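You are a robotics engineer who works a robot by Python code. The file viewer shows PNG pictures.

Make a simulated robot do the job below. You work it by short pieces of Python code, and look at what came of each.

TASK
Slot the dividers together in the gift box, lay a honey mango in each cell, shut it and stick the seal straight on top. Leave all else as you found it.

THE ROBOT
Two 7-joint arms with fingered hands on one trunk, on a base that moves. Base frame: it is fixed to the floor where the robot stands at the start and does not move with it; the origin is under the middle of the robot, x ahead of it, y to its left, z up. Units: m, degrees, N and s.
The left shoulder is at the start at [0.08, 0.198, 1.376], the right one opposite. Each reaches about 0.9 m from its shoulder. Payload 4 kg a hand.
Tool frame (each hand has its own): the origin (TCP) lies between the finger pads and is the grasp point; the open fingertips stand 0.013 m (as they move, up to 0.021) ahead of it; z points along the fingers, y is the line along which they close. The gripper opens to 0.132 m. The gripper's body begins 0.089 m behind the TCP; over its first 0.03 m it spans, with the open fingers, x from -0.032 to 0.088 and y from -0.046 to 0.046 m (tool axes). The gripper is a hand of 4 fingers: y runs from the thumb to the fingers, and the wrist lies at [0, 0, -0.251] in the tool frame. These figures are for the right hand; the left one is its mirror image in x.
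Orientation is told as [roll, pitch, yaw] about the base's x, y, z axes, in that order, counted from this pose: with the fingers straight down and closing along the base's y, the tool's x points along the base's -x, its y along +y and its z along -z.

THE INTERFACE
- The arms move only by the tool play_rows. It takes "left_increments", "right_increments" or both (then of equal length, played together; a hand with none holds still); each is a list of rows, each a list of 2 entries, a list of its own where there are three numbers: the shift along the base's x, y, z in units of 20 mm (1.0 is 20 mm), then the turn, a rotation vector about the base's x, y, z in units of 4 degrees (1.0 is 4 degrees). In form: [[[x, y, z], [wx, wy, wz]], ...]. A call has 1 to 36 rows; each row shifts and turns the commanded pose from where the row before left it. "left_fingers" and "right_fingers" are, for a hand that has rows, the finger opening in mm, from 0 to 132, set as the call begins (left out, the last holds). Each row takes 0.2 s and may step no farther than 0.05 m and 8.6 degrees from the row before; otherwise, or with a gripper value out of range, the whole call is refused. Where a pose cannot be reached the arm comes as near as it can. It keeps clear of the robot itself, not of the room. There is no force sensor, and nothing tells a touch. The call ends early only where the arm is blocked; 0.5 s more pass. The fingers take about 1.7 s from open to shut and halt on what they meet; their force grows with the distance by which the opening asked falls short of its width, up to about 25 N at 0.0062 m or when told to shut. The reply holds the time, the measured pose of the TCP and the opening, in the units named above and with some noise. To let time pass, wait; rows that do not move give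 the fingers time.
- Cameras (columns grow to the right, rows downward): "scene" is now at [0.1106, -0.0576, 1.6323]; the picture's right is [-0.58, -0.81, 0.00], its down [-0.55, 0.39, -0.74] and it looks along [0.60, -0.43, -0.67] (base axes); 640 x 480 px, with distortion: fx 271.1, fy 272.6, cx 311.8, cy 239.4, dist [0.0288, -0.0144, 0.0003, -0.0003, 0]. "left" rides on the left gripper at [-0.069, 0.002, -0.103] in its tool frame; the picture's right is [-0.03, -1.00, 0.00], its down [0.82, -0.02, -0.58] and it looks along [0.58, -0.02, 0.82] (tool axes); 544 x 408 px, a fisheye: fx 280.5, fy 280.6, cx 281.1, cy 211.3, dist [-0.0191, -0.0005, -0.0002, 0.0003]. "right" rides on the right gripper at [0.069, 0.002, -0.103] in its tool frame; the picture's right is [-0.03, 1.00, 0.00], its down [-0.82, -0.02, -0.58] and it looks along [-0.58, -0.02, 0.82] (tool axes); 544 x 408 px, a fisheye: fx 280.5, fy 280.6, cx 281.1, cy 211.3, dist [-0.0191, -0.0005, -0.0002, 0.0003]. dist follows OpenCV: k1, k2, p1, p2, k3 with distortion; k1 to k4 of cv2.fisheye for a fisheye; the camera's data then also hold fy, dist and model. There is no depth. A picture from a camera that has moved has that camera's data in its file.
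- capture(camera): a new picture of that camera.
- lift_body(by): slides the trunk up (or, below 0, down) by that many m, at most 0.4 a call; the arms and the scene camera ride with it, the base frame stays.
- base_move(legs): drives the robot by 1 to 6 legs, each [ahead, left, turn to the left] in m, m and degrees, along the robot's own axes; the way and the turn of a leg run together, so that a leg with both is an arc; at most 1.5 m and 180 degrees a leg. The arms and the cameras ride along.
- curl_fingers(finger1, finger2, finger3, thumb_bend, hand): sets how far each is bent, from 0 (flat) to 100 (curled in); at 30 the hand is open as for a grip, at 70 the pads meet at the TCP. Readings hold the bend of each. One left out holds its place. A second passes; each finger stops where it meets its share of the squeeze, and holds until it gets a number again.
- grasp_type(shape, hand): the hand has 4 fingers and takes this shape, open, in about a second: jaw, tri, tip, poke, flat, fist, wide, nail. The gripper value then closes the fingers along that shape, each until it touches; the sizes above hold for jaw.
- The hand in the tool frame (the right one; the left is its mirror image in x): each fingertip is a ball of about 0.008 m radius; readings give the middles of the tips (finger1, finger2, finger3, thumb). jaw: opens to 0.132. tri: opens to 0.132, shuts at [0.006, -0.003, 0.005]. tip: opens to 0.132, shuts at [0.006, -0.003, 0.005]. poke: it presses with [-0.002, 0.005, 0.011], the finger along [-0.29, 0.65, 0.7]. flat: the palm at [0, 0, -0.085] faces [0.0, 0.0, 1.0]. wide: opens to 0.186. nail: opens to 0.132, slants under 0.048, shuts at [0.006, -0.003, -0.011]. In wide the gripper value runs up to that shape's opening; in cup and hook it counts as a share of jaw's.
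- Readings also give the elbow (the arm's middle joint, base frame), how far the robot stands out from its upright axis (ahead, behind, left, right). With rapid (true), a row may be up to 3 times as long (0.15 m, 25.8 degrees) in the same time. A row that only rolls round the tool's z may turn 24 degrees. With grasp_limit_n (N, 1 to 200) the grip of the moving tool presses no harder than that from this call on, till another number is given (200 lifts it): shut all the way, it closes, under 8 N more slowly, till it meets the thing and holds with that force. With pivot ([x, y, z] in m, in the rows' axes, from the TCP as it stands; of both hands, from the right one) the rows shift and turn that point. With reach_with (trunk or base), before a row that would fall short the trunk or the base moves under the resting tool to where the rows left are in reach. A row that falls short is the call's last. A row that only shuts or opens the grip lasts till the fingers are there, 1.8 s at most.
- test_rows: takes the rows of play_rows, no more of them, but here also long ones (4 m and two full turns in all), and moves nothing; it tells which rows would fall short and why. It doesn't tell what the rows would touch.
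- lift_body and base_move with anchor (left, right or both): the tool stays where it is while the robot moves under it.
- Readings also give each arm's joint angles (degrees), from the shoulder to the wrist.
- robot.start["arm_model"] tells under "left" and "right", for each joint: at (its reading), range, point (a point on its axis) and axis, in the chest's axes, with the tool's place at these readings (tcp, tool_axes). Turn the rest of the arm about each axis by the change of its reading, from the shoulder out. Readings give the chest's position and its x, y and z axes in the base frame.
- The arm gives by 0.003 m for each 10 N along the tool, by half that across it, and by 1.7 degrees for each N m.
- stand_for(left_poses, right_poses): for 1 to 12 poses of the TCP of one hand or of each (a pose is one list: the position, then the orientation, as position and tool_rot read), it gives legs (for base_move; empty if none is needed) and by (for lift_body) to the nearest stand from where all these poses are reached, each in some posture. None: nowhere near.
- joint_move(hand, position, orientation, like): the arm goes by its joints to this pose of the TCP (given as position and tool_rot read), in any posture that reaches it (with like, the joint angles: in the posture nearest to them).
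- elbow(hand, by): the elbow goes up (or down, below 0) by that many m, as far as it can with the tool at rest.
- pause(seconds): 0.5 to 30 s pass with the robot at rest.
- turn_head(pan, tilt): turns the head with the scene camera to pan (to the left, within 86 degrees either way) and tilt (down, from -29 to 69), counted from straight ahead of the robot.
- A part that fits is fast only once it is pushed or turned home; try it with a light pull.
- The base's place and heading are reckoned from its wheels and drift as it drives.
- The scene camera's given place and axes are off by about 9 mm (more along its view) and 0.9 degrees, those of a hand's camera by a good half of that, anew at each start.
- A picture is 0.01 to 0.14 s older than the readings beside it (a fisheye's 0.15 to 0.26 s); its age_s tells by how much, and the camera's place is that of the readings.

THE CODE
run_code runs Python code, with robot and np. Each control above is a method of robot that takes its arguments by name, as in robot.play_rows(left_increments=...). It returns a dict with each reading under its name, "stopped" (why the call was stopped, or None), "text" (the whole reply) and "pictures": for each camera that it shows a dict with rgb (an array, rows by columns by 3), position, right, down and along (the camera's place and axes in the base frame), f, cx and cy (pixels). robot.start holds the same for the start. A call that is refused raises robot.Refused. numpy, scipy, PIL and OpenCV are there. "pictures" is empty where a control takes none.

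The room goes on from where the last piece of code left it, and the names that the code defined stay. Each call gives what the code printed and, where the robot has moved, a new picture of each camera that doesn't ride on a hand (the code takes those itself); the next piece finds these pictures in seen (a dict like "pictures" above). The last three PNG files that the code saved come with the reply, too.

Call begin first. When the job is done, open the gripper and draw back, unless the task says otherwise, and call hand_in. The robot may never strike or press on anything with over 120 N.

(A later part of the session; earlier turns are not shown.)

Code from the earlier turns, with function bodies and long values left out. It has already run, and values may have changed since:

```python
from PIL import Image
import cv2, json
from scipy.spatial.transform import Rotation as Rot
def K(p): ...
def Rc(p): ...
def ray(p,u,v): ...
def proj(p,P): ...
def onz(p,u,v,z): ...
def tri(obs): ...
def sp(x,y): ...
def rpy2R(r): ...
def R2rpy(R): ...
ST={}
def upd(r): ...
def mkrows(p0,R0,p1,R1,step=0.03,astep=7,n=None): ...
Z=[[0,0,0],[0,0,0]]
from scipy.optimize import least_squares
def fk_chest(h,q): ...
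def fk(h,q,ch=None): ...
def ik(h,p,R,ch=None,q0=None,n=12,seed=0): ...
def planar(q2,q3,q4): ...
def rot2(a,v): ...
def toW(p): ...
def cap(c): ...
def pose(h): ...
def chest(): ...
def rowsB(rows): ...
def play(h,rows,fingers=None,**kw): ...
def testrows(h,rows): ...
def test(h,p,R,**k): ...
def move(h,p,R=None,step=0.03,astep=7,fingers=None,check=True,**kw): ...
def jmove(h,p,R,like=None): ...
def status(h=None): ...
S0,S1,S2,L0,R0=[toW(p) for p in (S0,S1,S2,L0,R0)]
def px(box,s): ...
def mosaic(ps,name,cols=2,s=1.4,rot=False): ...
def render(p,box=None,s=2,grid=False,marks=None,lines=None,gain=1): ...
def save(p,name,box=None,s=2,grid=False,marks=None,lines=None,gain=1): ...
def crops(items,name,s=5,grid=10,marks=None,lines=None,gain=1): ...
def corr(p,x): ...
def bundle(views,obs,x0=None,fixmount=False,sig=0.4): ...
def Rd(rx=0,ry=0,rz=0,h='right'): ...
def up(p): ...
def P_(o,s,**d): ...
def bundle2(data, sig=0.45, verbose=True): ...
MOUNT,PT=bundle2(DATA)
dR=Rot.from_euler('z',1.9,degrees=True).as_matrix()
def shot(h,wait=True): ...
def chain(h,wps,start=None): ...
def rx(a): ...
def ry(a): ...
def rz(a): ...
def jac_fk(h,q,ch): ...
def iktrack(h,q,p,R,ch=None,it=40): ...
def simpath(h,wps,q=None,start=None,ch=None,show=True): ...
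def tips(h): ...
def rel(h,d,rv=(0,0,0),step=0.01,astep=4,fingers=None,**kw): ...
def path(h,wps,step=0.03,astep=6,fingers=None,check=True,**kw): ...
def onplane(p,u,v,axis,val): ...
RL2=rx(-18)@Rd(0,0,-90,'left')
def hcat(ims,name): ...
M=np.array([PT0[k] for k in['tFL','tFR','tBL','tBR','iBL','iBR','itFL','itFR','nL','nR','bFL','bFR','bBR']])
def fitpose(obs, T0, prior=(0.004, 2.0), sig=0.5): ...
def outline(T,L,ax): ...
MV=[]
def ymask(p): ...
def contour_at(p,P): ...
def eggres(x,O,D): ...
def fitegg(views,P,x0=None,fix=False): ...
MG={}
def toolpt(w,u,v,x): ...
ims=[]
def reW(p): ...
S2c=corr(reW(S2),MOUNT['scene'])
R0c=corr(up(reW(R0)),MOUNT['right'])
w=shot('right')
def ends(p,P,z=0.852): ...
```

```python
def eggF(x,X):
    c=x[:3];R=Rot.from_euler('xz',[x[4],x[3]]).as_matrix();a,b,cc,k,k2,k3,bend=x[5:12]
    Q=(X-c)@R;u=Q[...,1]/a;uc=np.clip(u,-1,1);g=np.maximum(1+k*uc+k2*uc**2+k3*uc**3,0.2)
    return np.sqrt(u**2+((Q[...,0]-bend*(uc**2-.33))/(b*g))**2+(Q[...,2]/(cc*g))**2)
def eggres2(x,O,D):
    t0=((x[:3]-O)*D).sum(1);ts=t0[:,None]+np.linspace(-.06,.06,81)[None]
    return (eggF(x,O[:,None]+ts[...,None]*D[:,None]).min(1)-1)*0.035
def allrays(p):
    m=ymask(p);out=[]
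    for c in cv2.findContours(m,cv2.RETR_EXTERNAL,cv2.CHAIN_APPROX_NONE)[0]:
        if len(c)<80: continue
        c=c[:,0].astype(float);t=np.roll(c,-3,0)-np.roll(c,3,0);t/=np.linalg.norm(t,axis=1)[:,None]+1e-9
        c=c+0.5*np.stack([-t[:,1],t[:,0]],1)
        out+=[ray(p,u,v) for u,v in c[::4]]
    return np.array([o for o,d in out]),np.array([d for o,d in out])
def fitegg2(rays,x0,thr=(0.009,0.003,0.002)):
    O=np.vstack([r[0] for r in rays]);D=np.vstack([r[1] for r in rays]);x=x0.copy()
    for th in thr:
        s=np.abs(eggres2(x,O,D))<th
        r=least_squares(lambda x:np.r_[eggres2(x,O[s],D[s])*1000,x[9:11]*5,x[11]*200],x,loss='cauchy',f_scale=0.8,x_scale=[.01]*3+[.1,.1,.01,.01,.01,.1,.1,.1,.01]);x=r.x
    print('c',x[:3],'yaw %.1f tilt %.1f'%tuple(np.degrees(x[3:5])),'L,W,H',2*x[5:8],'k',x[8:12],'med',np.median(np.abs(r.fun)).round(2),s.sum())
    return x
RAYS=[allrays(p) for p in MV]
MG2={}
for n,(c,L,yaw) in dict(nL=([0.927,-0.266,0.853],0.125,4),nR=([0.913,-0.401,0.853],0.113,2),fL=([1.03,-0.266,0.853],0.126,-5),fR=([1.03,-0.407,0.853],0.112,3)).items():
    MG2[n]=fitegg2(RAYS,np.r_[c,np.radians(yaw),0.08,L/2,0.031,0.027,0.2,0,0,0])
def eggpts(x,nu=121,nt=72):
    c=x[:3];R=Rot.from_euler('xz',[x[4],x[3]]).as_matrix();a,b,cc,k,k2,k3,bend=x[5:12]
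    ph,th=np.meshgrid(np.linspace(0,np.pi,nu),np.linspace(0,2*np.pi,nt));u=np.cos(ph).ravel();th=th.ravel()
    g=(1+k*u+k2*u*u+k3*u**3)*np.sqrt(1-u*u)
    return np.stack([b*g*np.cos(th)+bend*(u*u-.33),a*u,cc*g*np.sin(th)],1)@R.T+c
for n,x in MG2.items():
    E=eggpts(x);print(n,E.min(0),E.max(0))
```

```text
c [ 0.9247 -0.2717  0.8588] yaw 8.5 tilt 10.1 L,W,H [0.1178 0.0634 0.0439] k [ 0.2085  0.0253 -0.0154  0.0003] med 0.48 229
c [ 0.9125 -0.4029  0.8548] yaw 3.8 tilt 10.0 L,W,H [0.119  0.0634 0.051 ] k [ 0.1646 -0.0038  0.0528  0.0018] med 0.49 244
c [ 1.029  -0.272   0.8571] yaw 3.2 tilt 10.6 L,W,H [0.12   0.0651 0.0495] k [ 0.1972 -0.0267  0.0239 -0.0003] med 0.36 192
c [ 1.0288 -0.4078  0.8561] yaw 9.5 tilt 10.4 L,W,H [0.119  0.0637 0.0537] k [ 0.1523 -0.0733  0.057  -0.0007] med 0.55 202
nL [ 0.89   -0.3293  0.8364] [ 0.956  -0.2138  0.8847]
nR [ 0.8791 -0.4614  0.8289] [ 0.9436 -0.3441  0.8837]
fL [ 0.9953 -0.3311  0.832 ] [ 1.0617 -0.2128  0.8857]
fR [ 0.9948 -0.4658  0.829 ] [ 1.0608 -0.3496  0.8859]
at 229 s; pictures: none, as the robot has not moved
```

```python
def drawegg(p,xs,box,s):
    I=render(p,box,s)
    for x in xs:
        uv=proj(p,eggpts(x));uv=((uv-box[:2]+.5)*s-.5).astype(np.int32);cv2.polylines(I,[cv2.convexHull(uv)],True,(255,0,255),1)
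    return I
A=[drawegg(MV[0],MG2.values(),(100,90,400,270),2.6),drawegg(MV[1],MG2.values(),(90,205,390,385),2.6)]
B=[drawegg(MV[2],MG2.values(),(150,110,450,350),2.6),drawegg(MV[3],MG2.values(),(90,90,390,330),2.6)]
Image.fromarray(np.vstack([np.hstack(A),np.hstack(B)])).save('m.png')
```

```text
at 229 s; pictures: m.png
```

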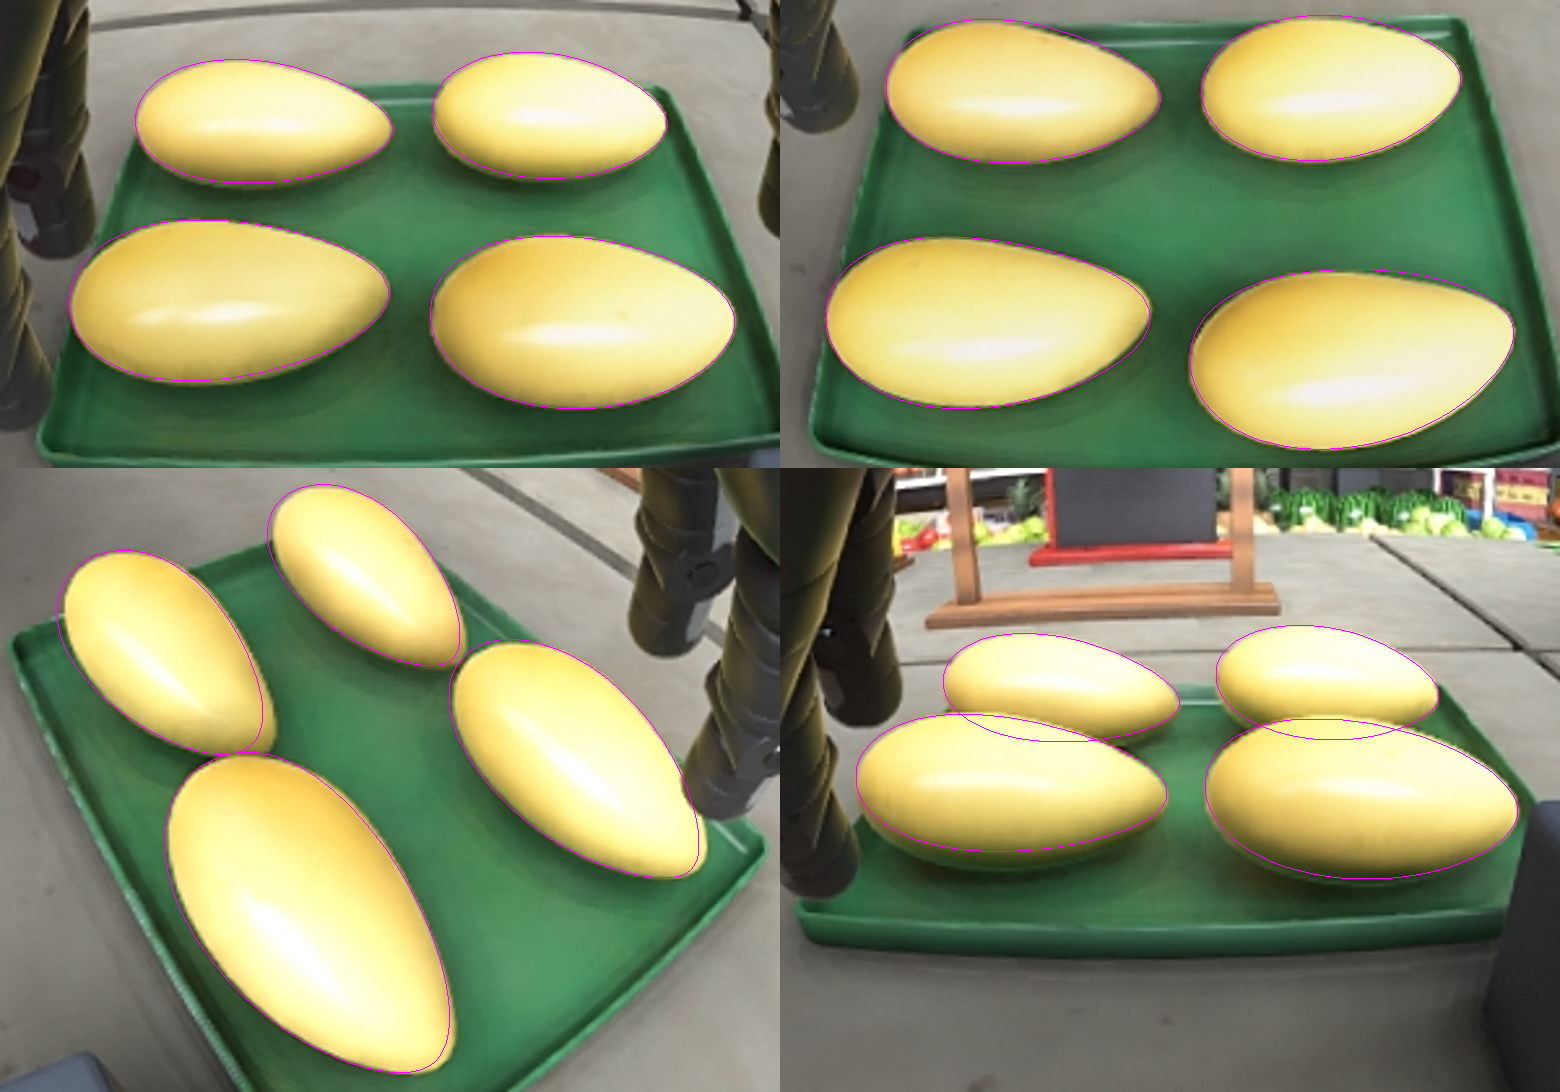

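```python
def ymask(p):
    im=cv2.GaussianBlur(p['rgb'],(0,0),0.6).astype(int);R,G,B=im[...,0],im[...,1],im[...,2]
    m=((R>40)&(G>0.68*R)&(R>=0.80*G)&(((G-B)>0.22*G)|(R>225))).astype(np.uint8)
    return cv2.morphologyEx(m,cv2.MORPH_OPEN,np.ones((3,3),np.uint8))
RAYS=[allrays(p) for p in MV]
for n,x in MG2.items():
    x=x.copy();x[2]=0.853;x[5]=0.061;x[7]=0.027;x[4]=0.12
    MG2[n]=fitegg2(RAYS,x,thr=(0.006,0.004,0.003));E=eggpts(MG2[n]);print('    ',n,E.min(0),E.max(0))
A=[drawegg(MV[0],MG2.values(),(100,90,400,270),2.6),drawegg(MV[1],MG2.values(),(90,205,390,385),2.6)]
B=[drawegg(MV[2],MG2.values(),(150,110,450,350),2.6),drawegg(MV[3],MG2.values(),(90,90,390,330),2.6)]
Image.fromarray(np.vstack([np.hstack(A),np.hstack(B)])).save('m.png')
from scipy.spatial import cKDTree
def contacts(x,h,pitch=0,r=0.007):
    T=cKDTree(eggpts(x,241,144));Rm=Rot.from_euler('xz',[x[4],x[3]]).as_matrix()@ry(pitch);out=[]
    for s in(1,-1):
        for lx in(.018,-.018):
            ys=np.arange(0.08,0.02,-0.0002)*s;P=np.stack([ys*0+lx,ys,ys*0+h],1)@Rm.T+x[:3]
            d,i=T.query(P);j=np.argmax(d<r);n=(P[j]-T.data[i[j]])@Rm;out.append((round(ys[j],4),(n/np.linalg.norm(n)).round(2)))
    return out
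for h in(0,0.007,0.012): print(h,contacts(MG2['nL'],h))
```

```text
c [ 0.9262 -0.2708  0.8558] yaw 9.7 tilt 10.4 L,W,H [0.1212 0.0653 0.0512] k [ 0.1764  0.0012 -0.0159  0.0007] med 0.36 246
     nL [ 0.8905 -0.3298  0.8298] [ 0.9585 -0.2114  0.885 ]
c [ 0.9122 -0.4029  0.8552] yaw 4.1 tilt 9.9 L,W,H [0.1208 0.065  0.0513] k [0.1684 0.0039 0.0407 0.0012] med 0.49 270
     nR [ 0.8781 -0.4624  0.8292] [ 0.9443 -0.3432  0.8842]
c [ 1.031  -0.2711  0.8537] yaw 4.5 tilt 10.7 L,W,H [0.1232 0.0649 0.0562] k [ 0.1854 -0.0154 -0.0197  0.0008] med 0.37 201
     fL [ 0.9969 -0.3316  0.8253] [ 1.0632 -0.2104  0.8855]
c [ 1.0303 -0.408   0.8539] yaw 9.5 tilt 9.4 L,W,H [0.1213 0.0639 0.0569] k [ 0.1768 -0.0103  0.0413  0.0003] med 0.48 210
     fR [ 0.9954 -0.4673  0.8254] [ 1.0621 -0.3484  0.8854]
0 [(np.float64(0.0622), array([ 0.53,  0.85, -0.  ])), (np.float64(0.0616), array([-0.58,  0.82,  0.04])), (np.float64(-0.0588), array([ 0.72, -0.69, -0.  ])), (np.float64(-0.0582), array([-0.76, -0.65, -0.03]))]
0.007 [(np.float64(0.0608), array([0.56, 0.78, 0.28])), (np.float64(0.0604), array([-0.57,  0.77,  0.29])), (np.float64(-0.0566), array([ 0.69, -0.6 ,  0.4 ])), (np.float64(-0.056), array([-0.7 , -0.63,  0.34]))]
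0.012 [(np.float64(0.058), array([0.52, 0.69, 0.5 ])), (np.float64(0.0576), array([-0.52,  0.69,  0.51])), (np.float64(-0.0524), array([ 0.63, -0.55,  0.55])), (np.float64(-0.0518), array([-0.62, -0.54,  0.57]))]
at 229 s; pictures: m.png
```

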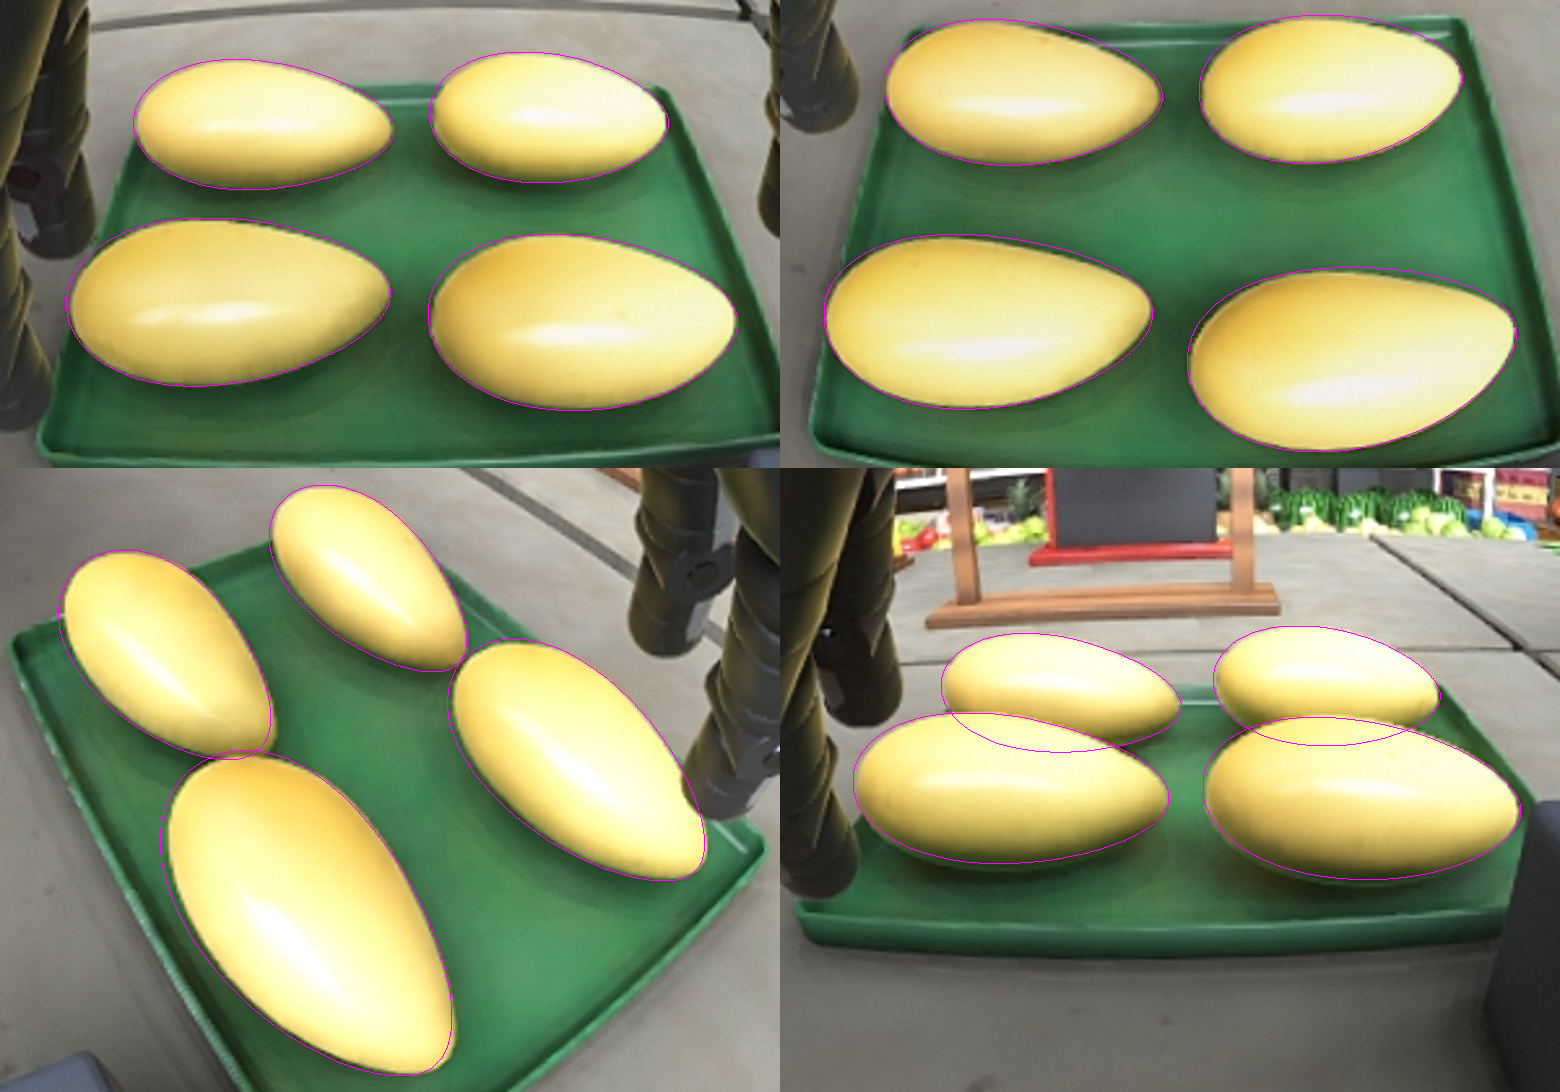

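```python
def grasp_pose(x,h=0.009,pitch=-12,roll=None,dy=0.002):
    t=x[4] if roll is None else np.radians(roll)
    Rm=Rot.from_euler('xz',[t,x[3]]).as_matrix()@ry(pitch);R=Rm@rpy2R([0,0,0])
    return x[:3]+Rm@[0,dy,h]-0.005*R[:,2],R
x=MG2['nL'].copy();x[2]=0.854
pg,Rg=grasp_pose(x,roll=9);print(pg,R2rpy(Rg))
path('right',[(pg-0.06*Rg[:,2],Rg)],fingers=116)
print(test('right',pg,Rg))
w=shot('right');status('right');print(ST['right_fingertips'])
ft=np.array(ST['right_fingertips'])@Rg.T+pg
I=drawegg(w,[MG2['nL'],MG2['nR']],(0,0,544,408),2.5)
for a in ((proj(w,ft)+.5)*2.5).astype(int): cv2.circle(I,(int(a[0]),int(a[1])),24,(0,255,255),1)
Image.fromarray(I).save('r.png')
```

```text
[ 0.9234 -0.2715  0.8678] [  9.1977 -11.8501   7.8129]
every row is in reach
right [ 0.9117 -0.2819  0.9255] [  9.2 -12.    7.9] w 0.1128 q [14.7, 21.9, 34.6, 34.5, 44.1, -100.5, -83.3] t 230.4
[[0.0186, 0.0649, 0.0057], [-0.0179, 0.0659, 0.0047], [-0.0181, -0.0664, 0.0061], [0.0183, -0.0664, 0.0049]]
at 231 s; pictures: scene, r.png
```

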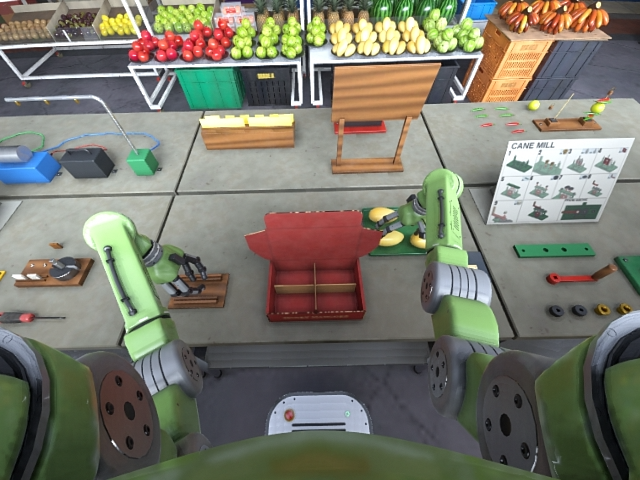

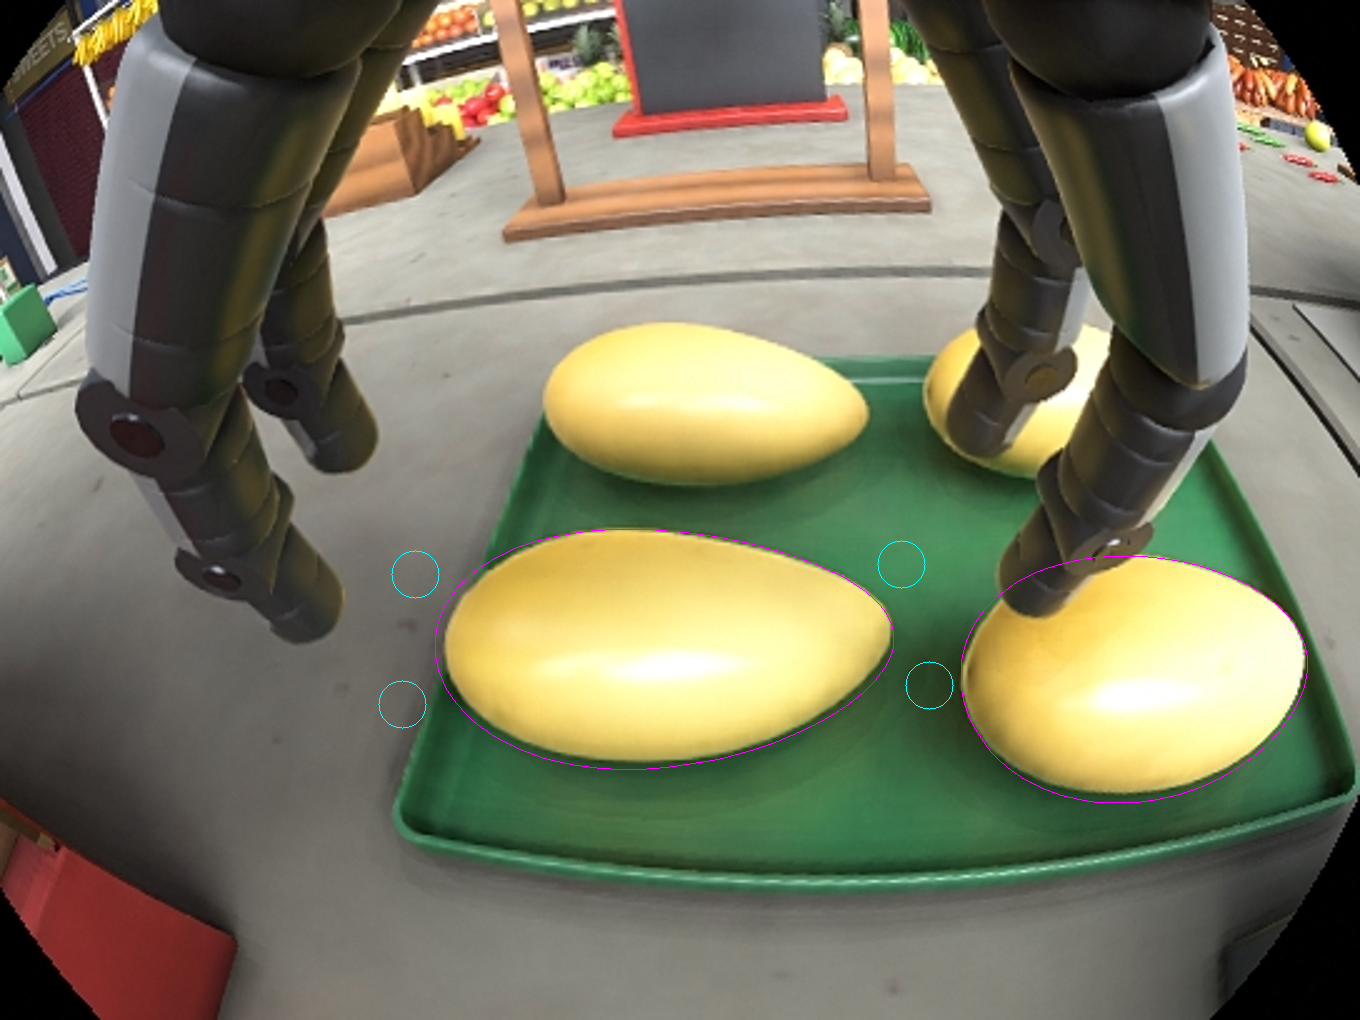

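```python
x=MG2['nR'].copy();x[2]=0.854
pg,Rg=grasp_pose(x,roll=9,dy=0.0015);print(pg,R2rpy(Rg))
path('right',[(pg-0.06*Rg[:,2],Rg)],fingers=112)
move('right',pg-0.015*Rg[:,2],Rg,step=0.012)
move('right',pg,Rg,step=0.005)
w0=shot('right');status('right');print(ST['right_fingertips'])
save(w0,'r.png',None,2.5,20)
```

```text
[ 0.9094 -0.4038  0.8678] [  9.1977 -11.8501   2.1558]
right [ 0.9105 -0.4028  0.8682] [  9.  -11.8   1.9] w 0.1107 q [26.3, 60.0, -10.3, 17.8, 35.7, -73.1, -105.6] t 235.8
[[0.0182, 0.064, 0.0045], [-0.0181, 0.0636, 0.0044], [-0.0182, -0.0643, 0.0064], [0.0184, -0.064, 0.0053]]
at 236 s; pictures: scene, r.png
```

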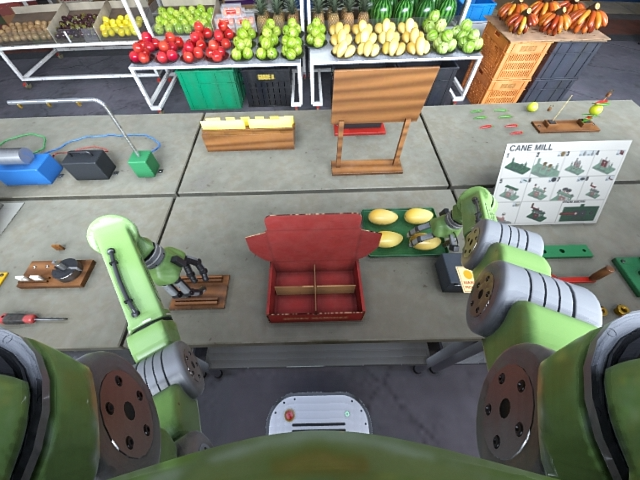

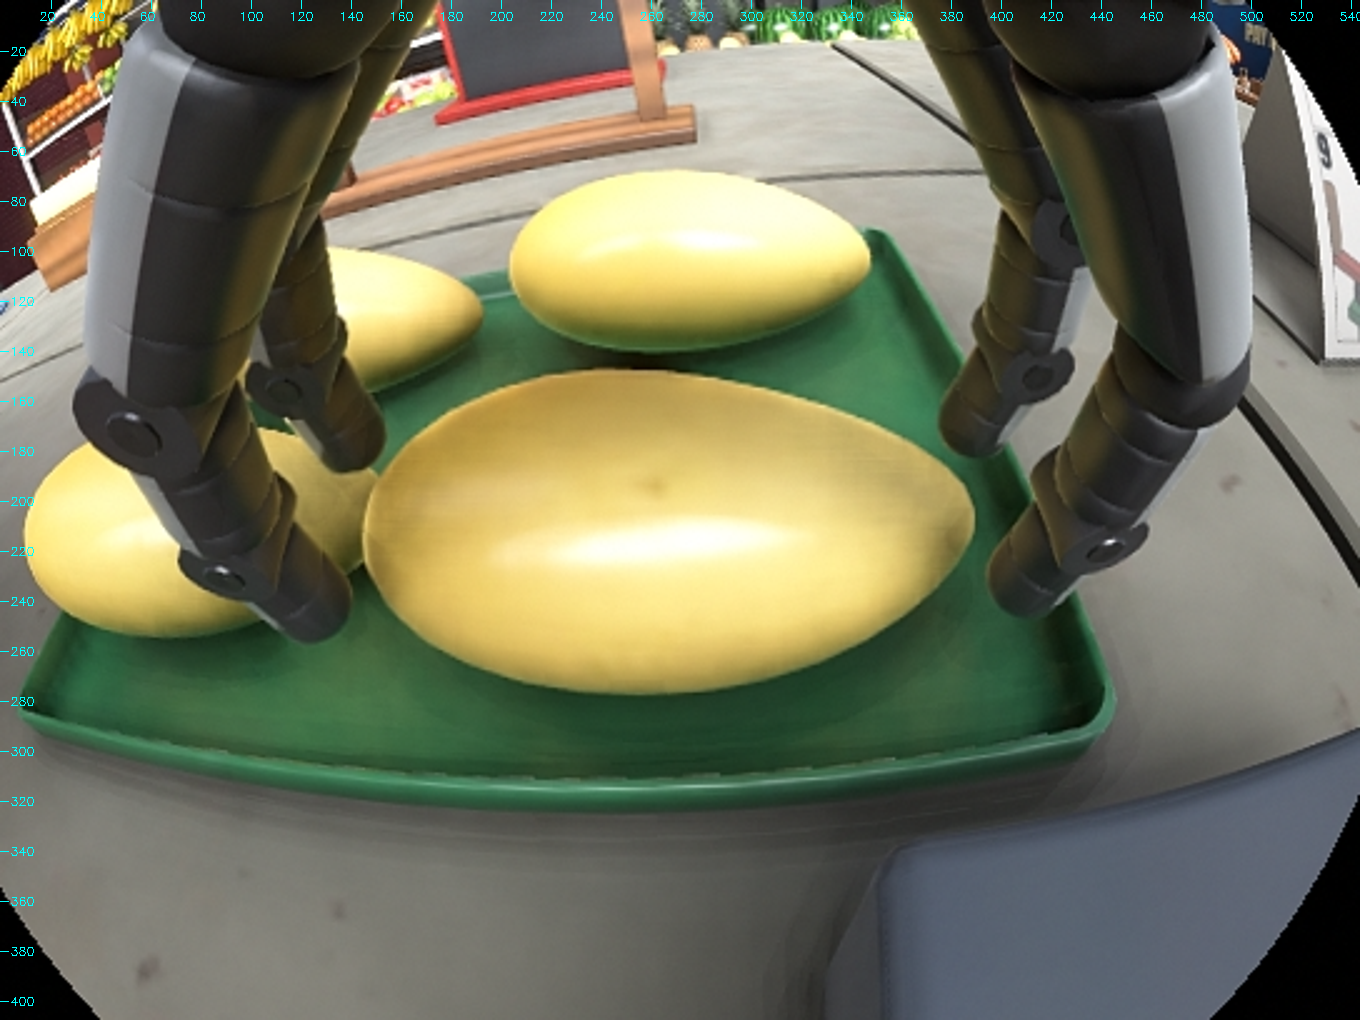

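```python
play('right',[Z],fingers=70,grasp_limit_n=7);play('right',[Z,Z,Z])
print(ST['right_gripper_width'],ST['right_fingertips'])
w1=shot('right')
rel('right',[0,0,0.015],step=0.004)
w2=shot('right');print(ST['right_gripper_width'],ST['right_fingertips']);status('right')
crops([(w1,(60,110,480,330)),(w2,(60,110,480,330))],'r.png',s=3,grid=20)
```

```text
0.0775 [[0.0186, 0.0471, 0.0049], [-0.0181, 0.0437, 0.005], [-0.0179, -0.0437, 0.0046], [0.0191, -0.0527, 0.0053]]
0.0679 [[0.0183, 0.0398, 0.0064], [-0.0183, 0.0367, 0.0053], [-0.0178, -0.0347, 0.0049], [0.0178, -0.0473, 0.0058]]
right [ 0.9107 -0.4036  0.8828] [  8.9 -11.7   2.1] w 0.0679 q [26.2, 51.0, -5.0, 31.1, 38.7, -84.9, -98.6] t 240.1
at 241 s; pictures: scene, r.png
```

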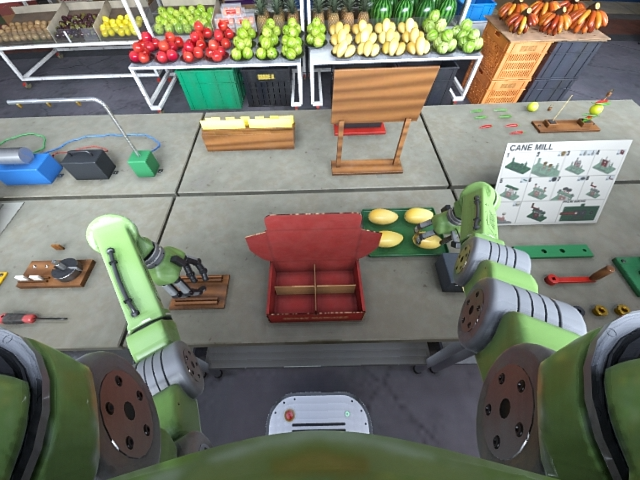

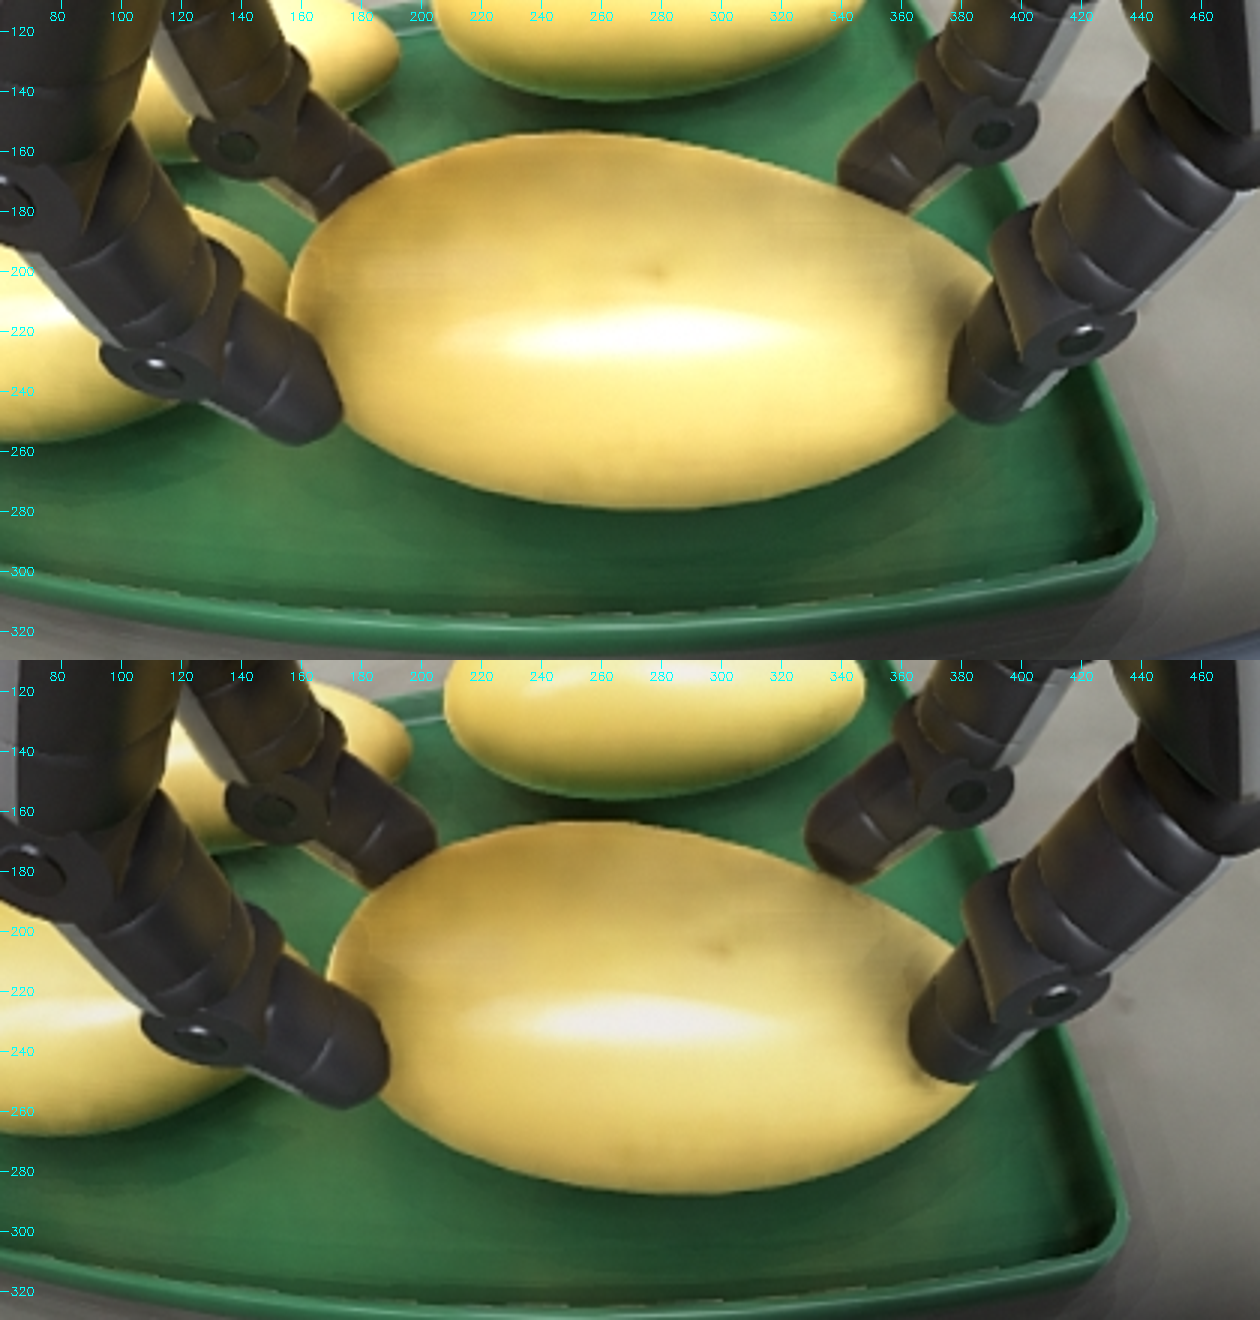

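```python
rel('right',[0,0,-0.010],step=0.004)
play('right',[Z],fingers=118);play('right',[Z,Z])
w3=shot('right');status('right')
ims=[]
for ww in(w0,w1,w2,w3):
    ims.append(drawegg(ww,MG2.values(),(0,60,450,330),1.7))
Image.fromarray(np.vstack([np.hstack(ims[:2]),np.hstack(ims[2:])])).save('m.png')
```

```text
right [ 0.9109 -0.4041  0.8745] [  9.2 -11.7   1.9] w 0.1186 q [26.2, 55.1, -8.1, 25.9, 37.4, -79.8, -101.6] t 244.5
at 245 s; pictures: scene, m.png
```

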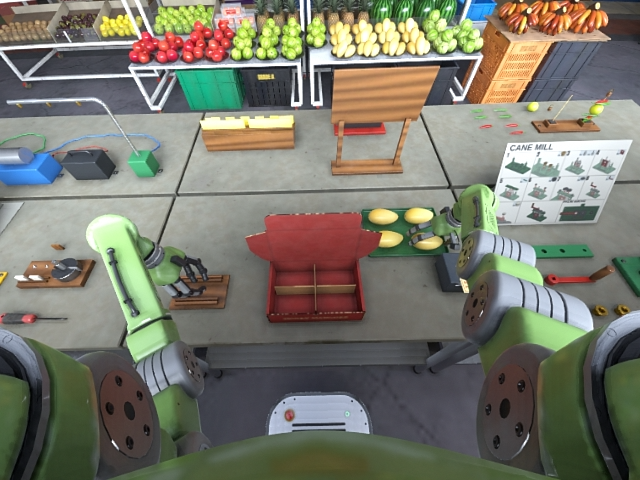

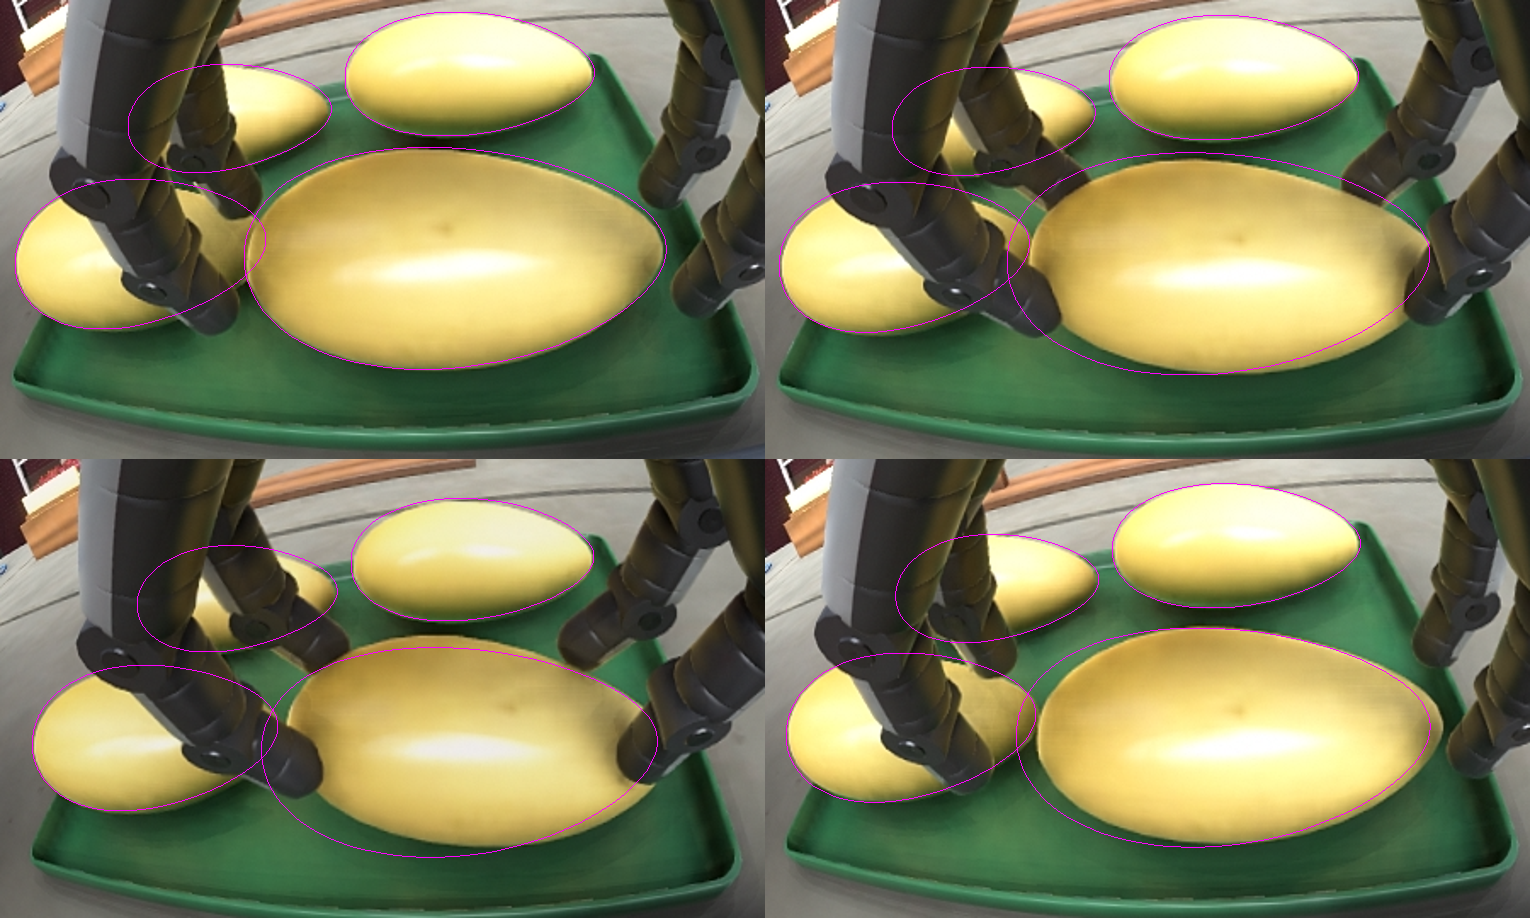

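```python
def refit(rays,x0,thr=(0.012,0.006,0.003),zprior=None):
    O=np.vstack([r[0] for r in rays]);D=np.vstack([r[1] for r in rays]);x=x0.copy()
    for th in thr:
        s=np.abs(eggres2(x,O,D))<th
        def f(y):
            r=eggres2(np.r_[y,x0[5:]],O[s],D[s])*1000
            return np.r_[r,(y[4]-x0[4])*10,(y[2]-zprior)*3000 if zprior else 0]
        r=least_squares(f,x[:5],loss='cauchy',f_scale=0.8,x_scale=[.01]*3+[.1,.1]);x=np.r_[r.x,x0[5:]]
    print('c',x[:3],'yaw %.1f tilt %.1f'%tuple(np.degrees(x[3:5])),'med',np.median(np.abs(r.fun)).round(2),s.sum())
    return x
SH=np.array([0.0597,0.0313,0.0272,0.18,0,0,0.0005])
x0=np.r_[MG2['nR'][:5],SH]
for ww,ft in[(w0,[[0.0182,0.064,0.0045],[-0.0181,0.0636,0.0044],[-0.0182,-0.0643,0.0064],[0.0184,-0.064,0.0053]]),(w1,[[0.0186,0.0471,0.0049],[-0.0181,0.0437,0.005],[-0.0179,-0.0437,0.0046],[0.0191,-0.0527,0.0053]]),(w2,[[0.0183,0.0398,0.0064],[-0.0183,0.0367,0.0053],[-0.0178,-0.0347,0.0049],[0.0178,-0.0473,0.0058]]),(w3,ST['right_fingertips'])]:
    x=refit([allrays(ww)],x0);p,R=ww['tcp'];T=np.array(ft)@R.T+p
    Rm=Rot.from_euler('xz',[x[4],x[3]]).as_matrix()
    print(((T-x[:3])@Rm*1000).round(1),cKDTree(eggpts(x,241,144)).query(T)[0]*np.sign(eggF(x,T)-1))
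p,R=w1['tcp'];T=np.array([[0.0186,0.0471,0.0049],[-0.0181,0.0437,0.005],[-0.0179,-0.0437,0.0046],[0.0191,-0.0527,0.0053]])@R.T+p
save(w1,'r.png',(80,120,460,300),4,20,marks=T,gain=1.5)
```

```text
c [ 0.9111 -0.4028  0.8547] yaw 4.3 tilt 11.4 med 0.32 144
[[-16.9  66.4   2.1]
 [ 18.5  66.1   9.8]
 [ 17.9 -61.8  13.7]
 [-18.1 -61.5   7.1]] [0.0114 0.0131 0.014  0.0115]
c [ 0.9126 -0.4024  0.852 ] yaw -11.8 tilt -0.1 med 0.39 134
[[-30.4  39.2  15.6]
 [  5.4  44.5  22.5]
 [ 28.3 -38.8   9.5]
 [ -4.3 -55.8  -0.2]] [ 0.008   0.0022  0.0084 -0.0026]
c [ 0.9129 -0.4119  0.8553] yaw 3.8 tilt 20.3 med 0.32 143
[[-18.3  54.4   5. ]
 [ 17.3  53.2  14. ]
 [ 16.9 -16.7  28.7]
 [-17.8 -30.8  23.3]] [0.0029 0.0048 0.0076 0.0067]
c [ 0.9121 -0.4075  0.8542] yaw 1.8 tilt 9.5 med 0.36 141
[[-20.   72.6  10.3]
 [ 15.2  74.2  17.8]
 [ 19.8 -59.4  19.1]
 [-16.3 -62.   10.5]] [0.0196 0.0215 0.0167 0.0119]
at 245 s; pictures: r.png
```

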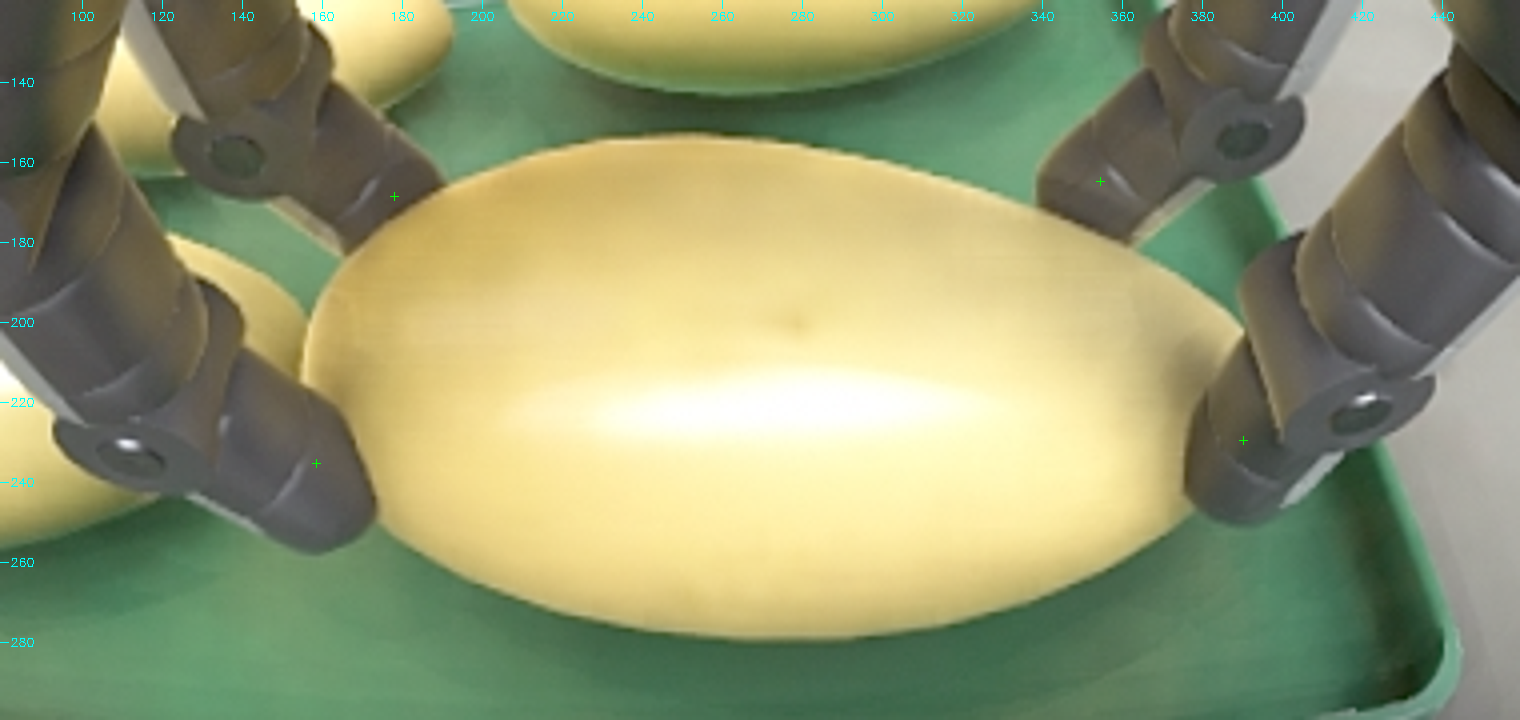

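```python
rel('right',[-0.01,0,0.07],step=0.015)
w4=shot('right')
xR=refit([allrays(w3),allrays(w4)],np.r_[0.912,-0.4075,0.854,0.03,0.17,SH])
MG2['nR']=xR
def cross_pose(x,h=0.004,u=0.008,pitch=0,roll=10,side=90):
    Rm=Rot.from_euler('xz',[np.radians(roll),x[3]]).as_matrix()@ry(pitch);R=Rm@rpy2R([0,0,side])
    Rx=Rot.from_euler('xz',[x[4],x[3]]).as_matrix()
    return x[:3]+Rx@[0,u,0]+Rm@[0,0,h]-0.005*R[:,2],R
for side in(90,-90):
    pg,Rg=cross_pose(xR,side=side,roll=5,pitch=-5)
    wps=[(pg+[-0.01,0,0.08],Rg),(pg,Rg),(pg+[0,0,0.1],Rg),([0.72,-0.33,0.98],Rd(0,0,side)),([0.69,-0.066,0.96],Rd(0,0,side)),([0.69,-0.066,0.89],Rd(0,0,side))]
    print(side,testrows('right',chain('right',wps)));simpath('right',wps)
```

```text
c [ 0.9114 -0.4085  0.8545] yaw 3.0 tilt 10.7 med 0.43 236
90 right hand would fall short: row 5, 6 (row 5: joint 7 at its end (1 is at the shoulder); short by 0.071 m and 0.0 degrees; another posture of the arm reaches the last pose; with reach_with the robot looks for a place from which the rows are in reach)
   [ 0.9002 -0.4015  0.9449] [  24.   47.    1.   43.   41. -108. -172.] err 0.0022 marg 0
   [ 0.9102 -0.4015  0.8649] [  23.   64.  -14.   16.   28.  -75. -172.] err 0.0675 marg 0
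   [ 0.9102 -0.4015  0.9649] [  24.   96.  -26.    2.   29.  -69. -172.] err 0.1580 marg 0
   [ 0.72 -0.33  0.98] [  44.  124.  -26.    2.   83.  -65. -172.] err 0.8713 marg 0
   [ 0.69  -0.066  0.96 ] [  38.  124.  -26.    2.  101.  -80. -172.] err 0.9326 marg 0
   [ 0.69  -0.066  0.89 ] [  35.  124.  -26.    2.  101.  -79. -172.] err 0.9687 marg 0
-90 right hand would fall short: row 5 (row 5: the arm is stretched; short by 0.021 m and 0.0 degrees; another posture of the arm reaches the last pose; with reach_with the robot looks for a place from which the rows are in reach)
   [ 0.9002 -0.4015  0.9449] [  24.   43.   13.   33.   40. -105.    6.] err 0.0000 marg 31
   [ 0.9102 -0.4015  0.8649] [ 23.  65. -14.  15.  28. -74.  -9.] err 0.0161 marg 12
   [ 0.9102 -0.4015  0.9649] [ 23. 116. -26.   2.  24. -56. -18.] err 0.3895 marg 0
   [ 0.72 -0.33  0.98] [ 22. 110. -16.  94.  70.  -1. -95.] err 1.4517 marg 0
   [ 0.69  -0.066  0.96 ] [  12.   55.  -26.   97.  138. -135.  -59.] err 1.2830 marg 0
   [ 0.69  -0.066  0.89 ] [ -21.   18.  -26.  118.   49. -135.   71.] err 0.0937 marg 0
at 248 s; pictures: scene
```

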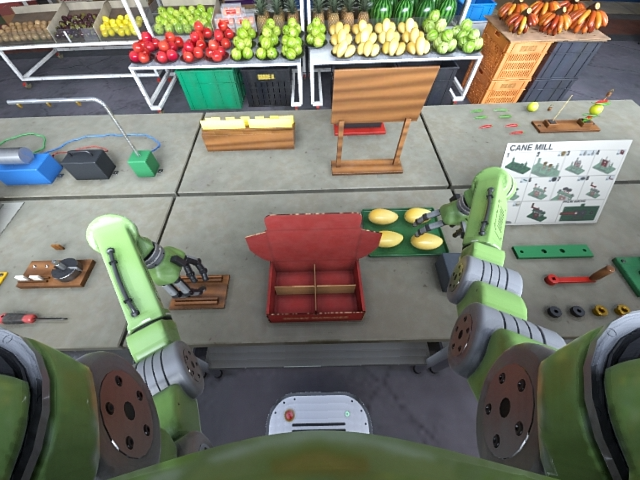

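```python
path('left',[([0.66,0.42,1.0],RL2)])
path('right',[([0.82,-0.40,1.0],Rd(0,-10,0))])
upd(robot.base_move(legs=[[0.06,0,0]]));print(ST['robot x, y, heading'],chest()[0])
upd(robot.lift_body(by=-0.06));print(chest()[0]);status()
w=shot('right')
I=drawegg(w,MG2.values(),(0,0,544,408),2.5);Image.fromarray(I).save('r.png')
s=shot('scene');save(s,'s.png',(230,200,470,370),5,10,marks=M)
```

```text
[0.3159, -0.103, -19.0] [0.3412 0.005  1.4257]
[0.3366 0.0042 1.3676]
left [0.7197 0.4201 0.9384] [ 0.1 18.  89.9] w 0.015 q [44.3, -13.7, 69.6, 48.2, 82.2, -156.9, -151.5] t 253.2
right [ 0.88   -0.3994  0.9415] [ 0.3 -9.9  0.2] w 0.1186 q [26.2, 12.8, 28.4, 72.1, 52.8, -131.4, -67.0] t 253.2
at 254 s; pictures: scene, r.png, s.png
```

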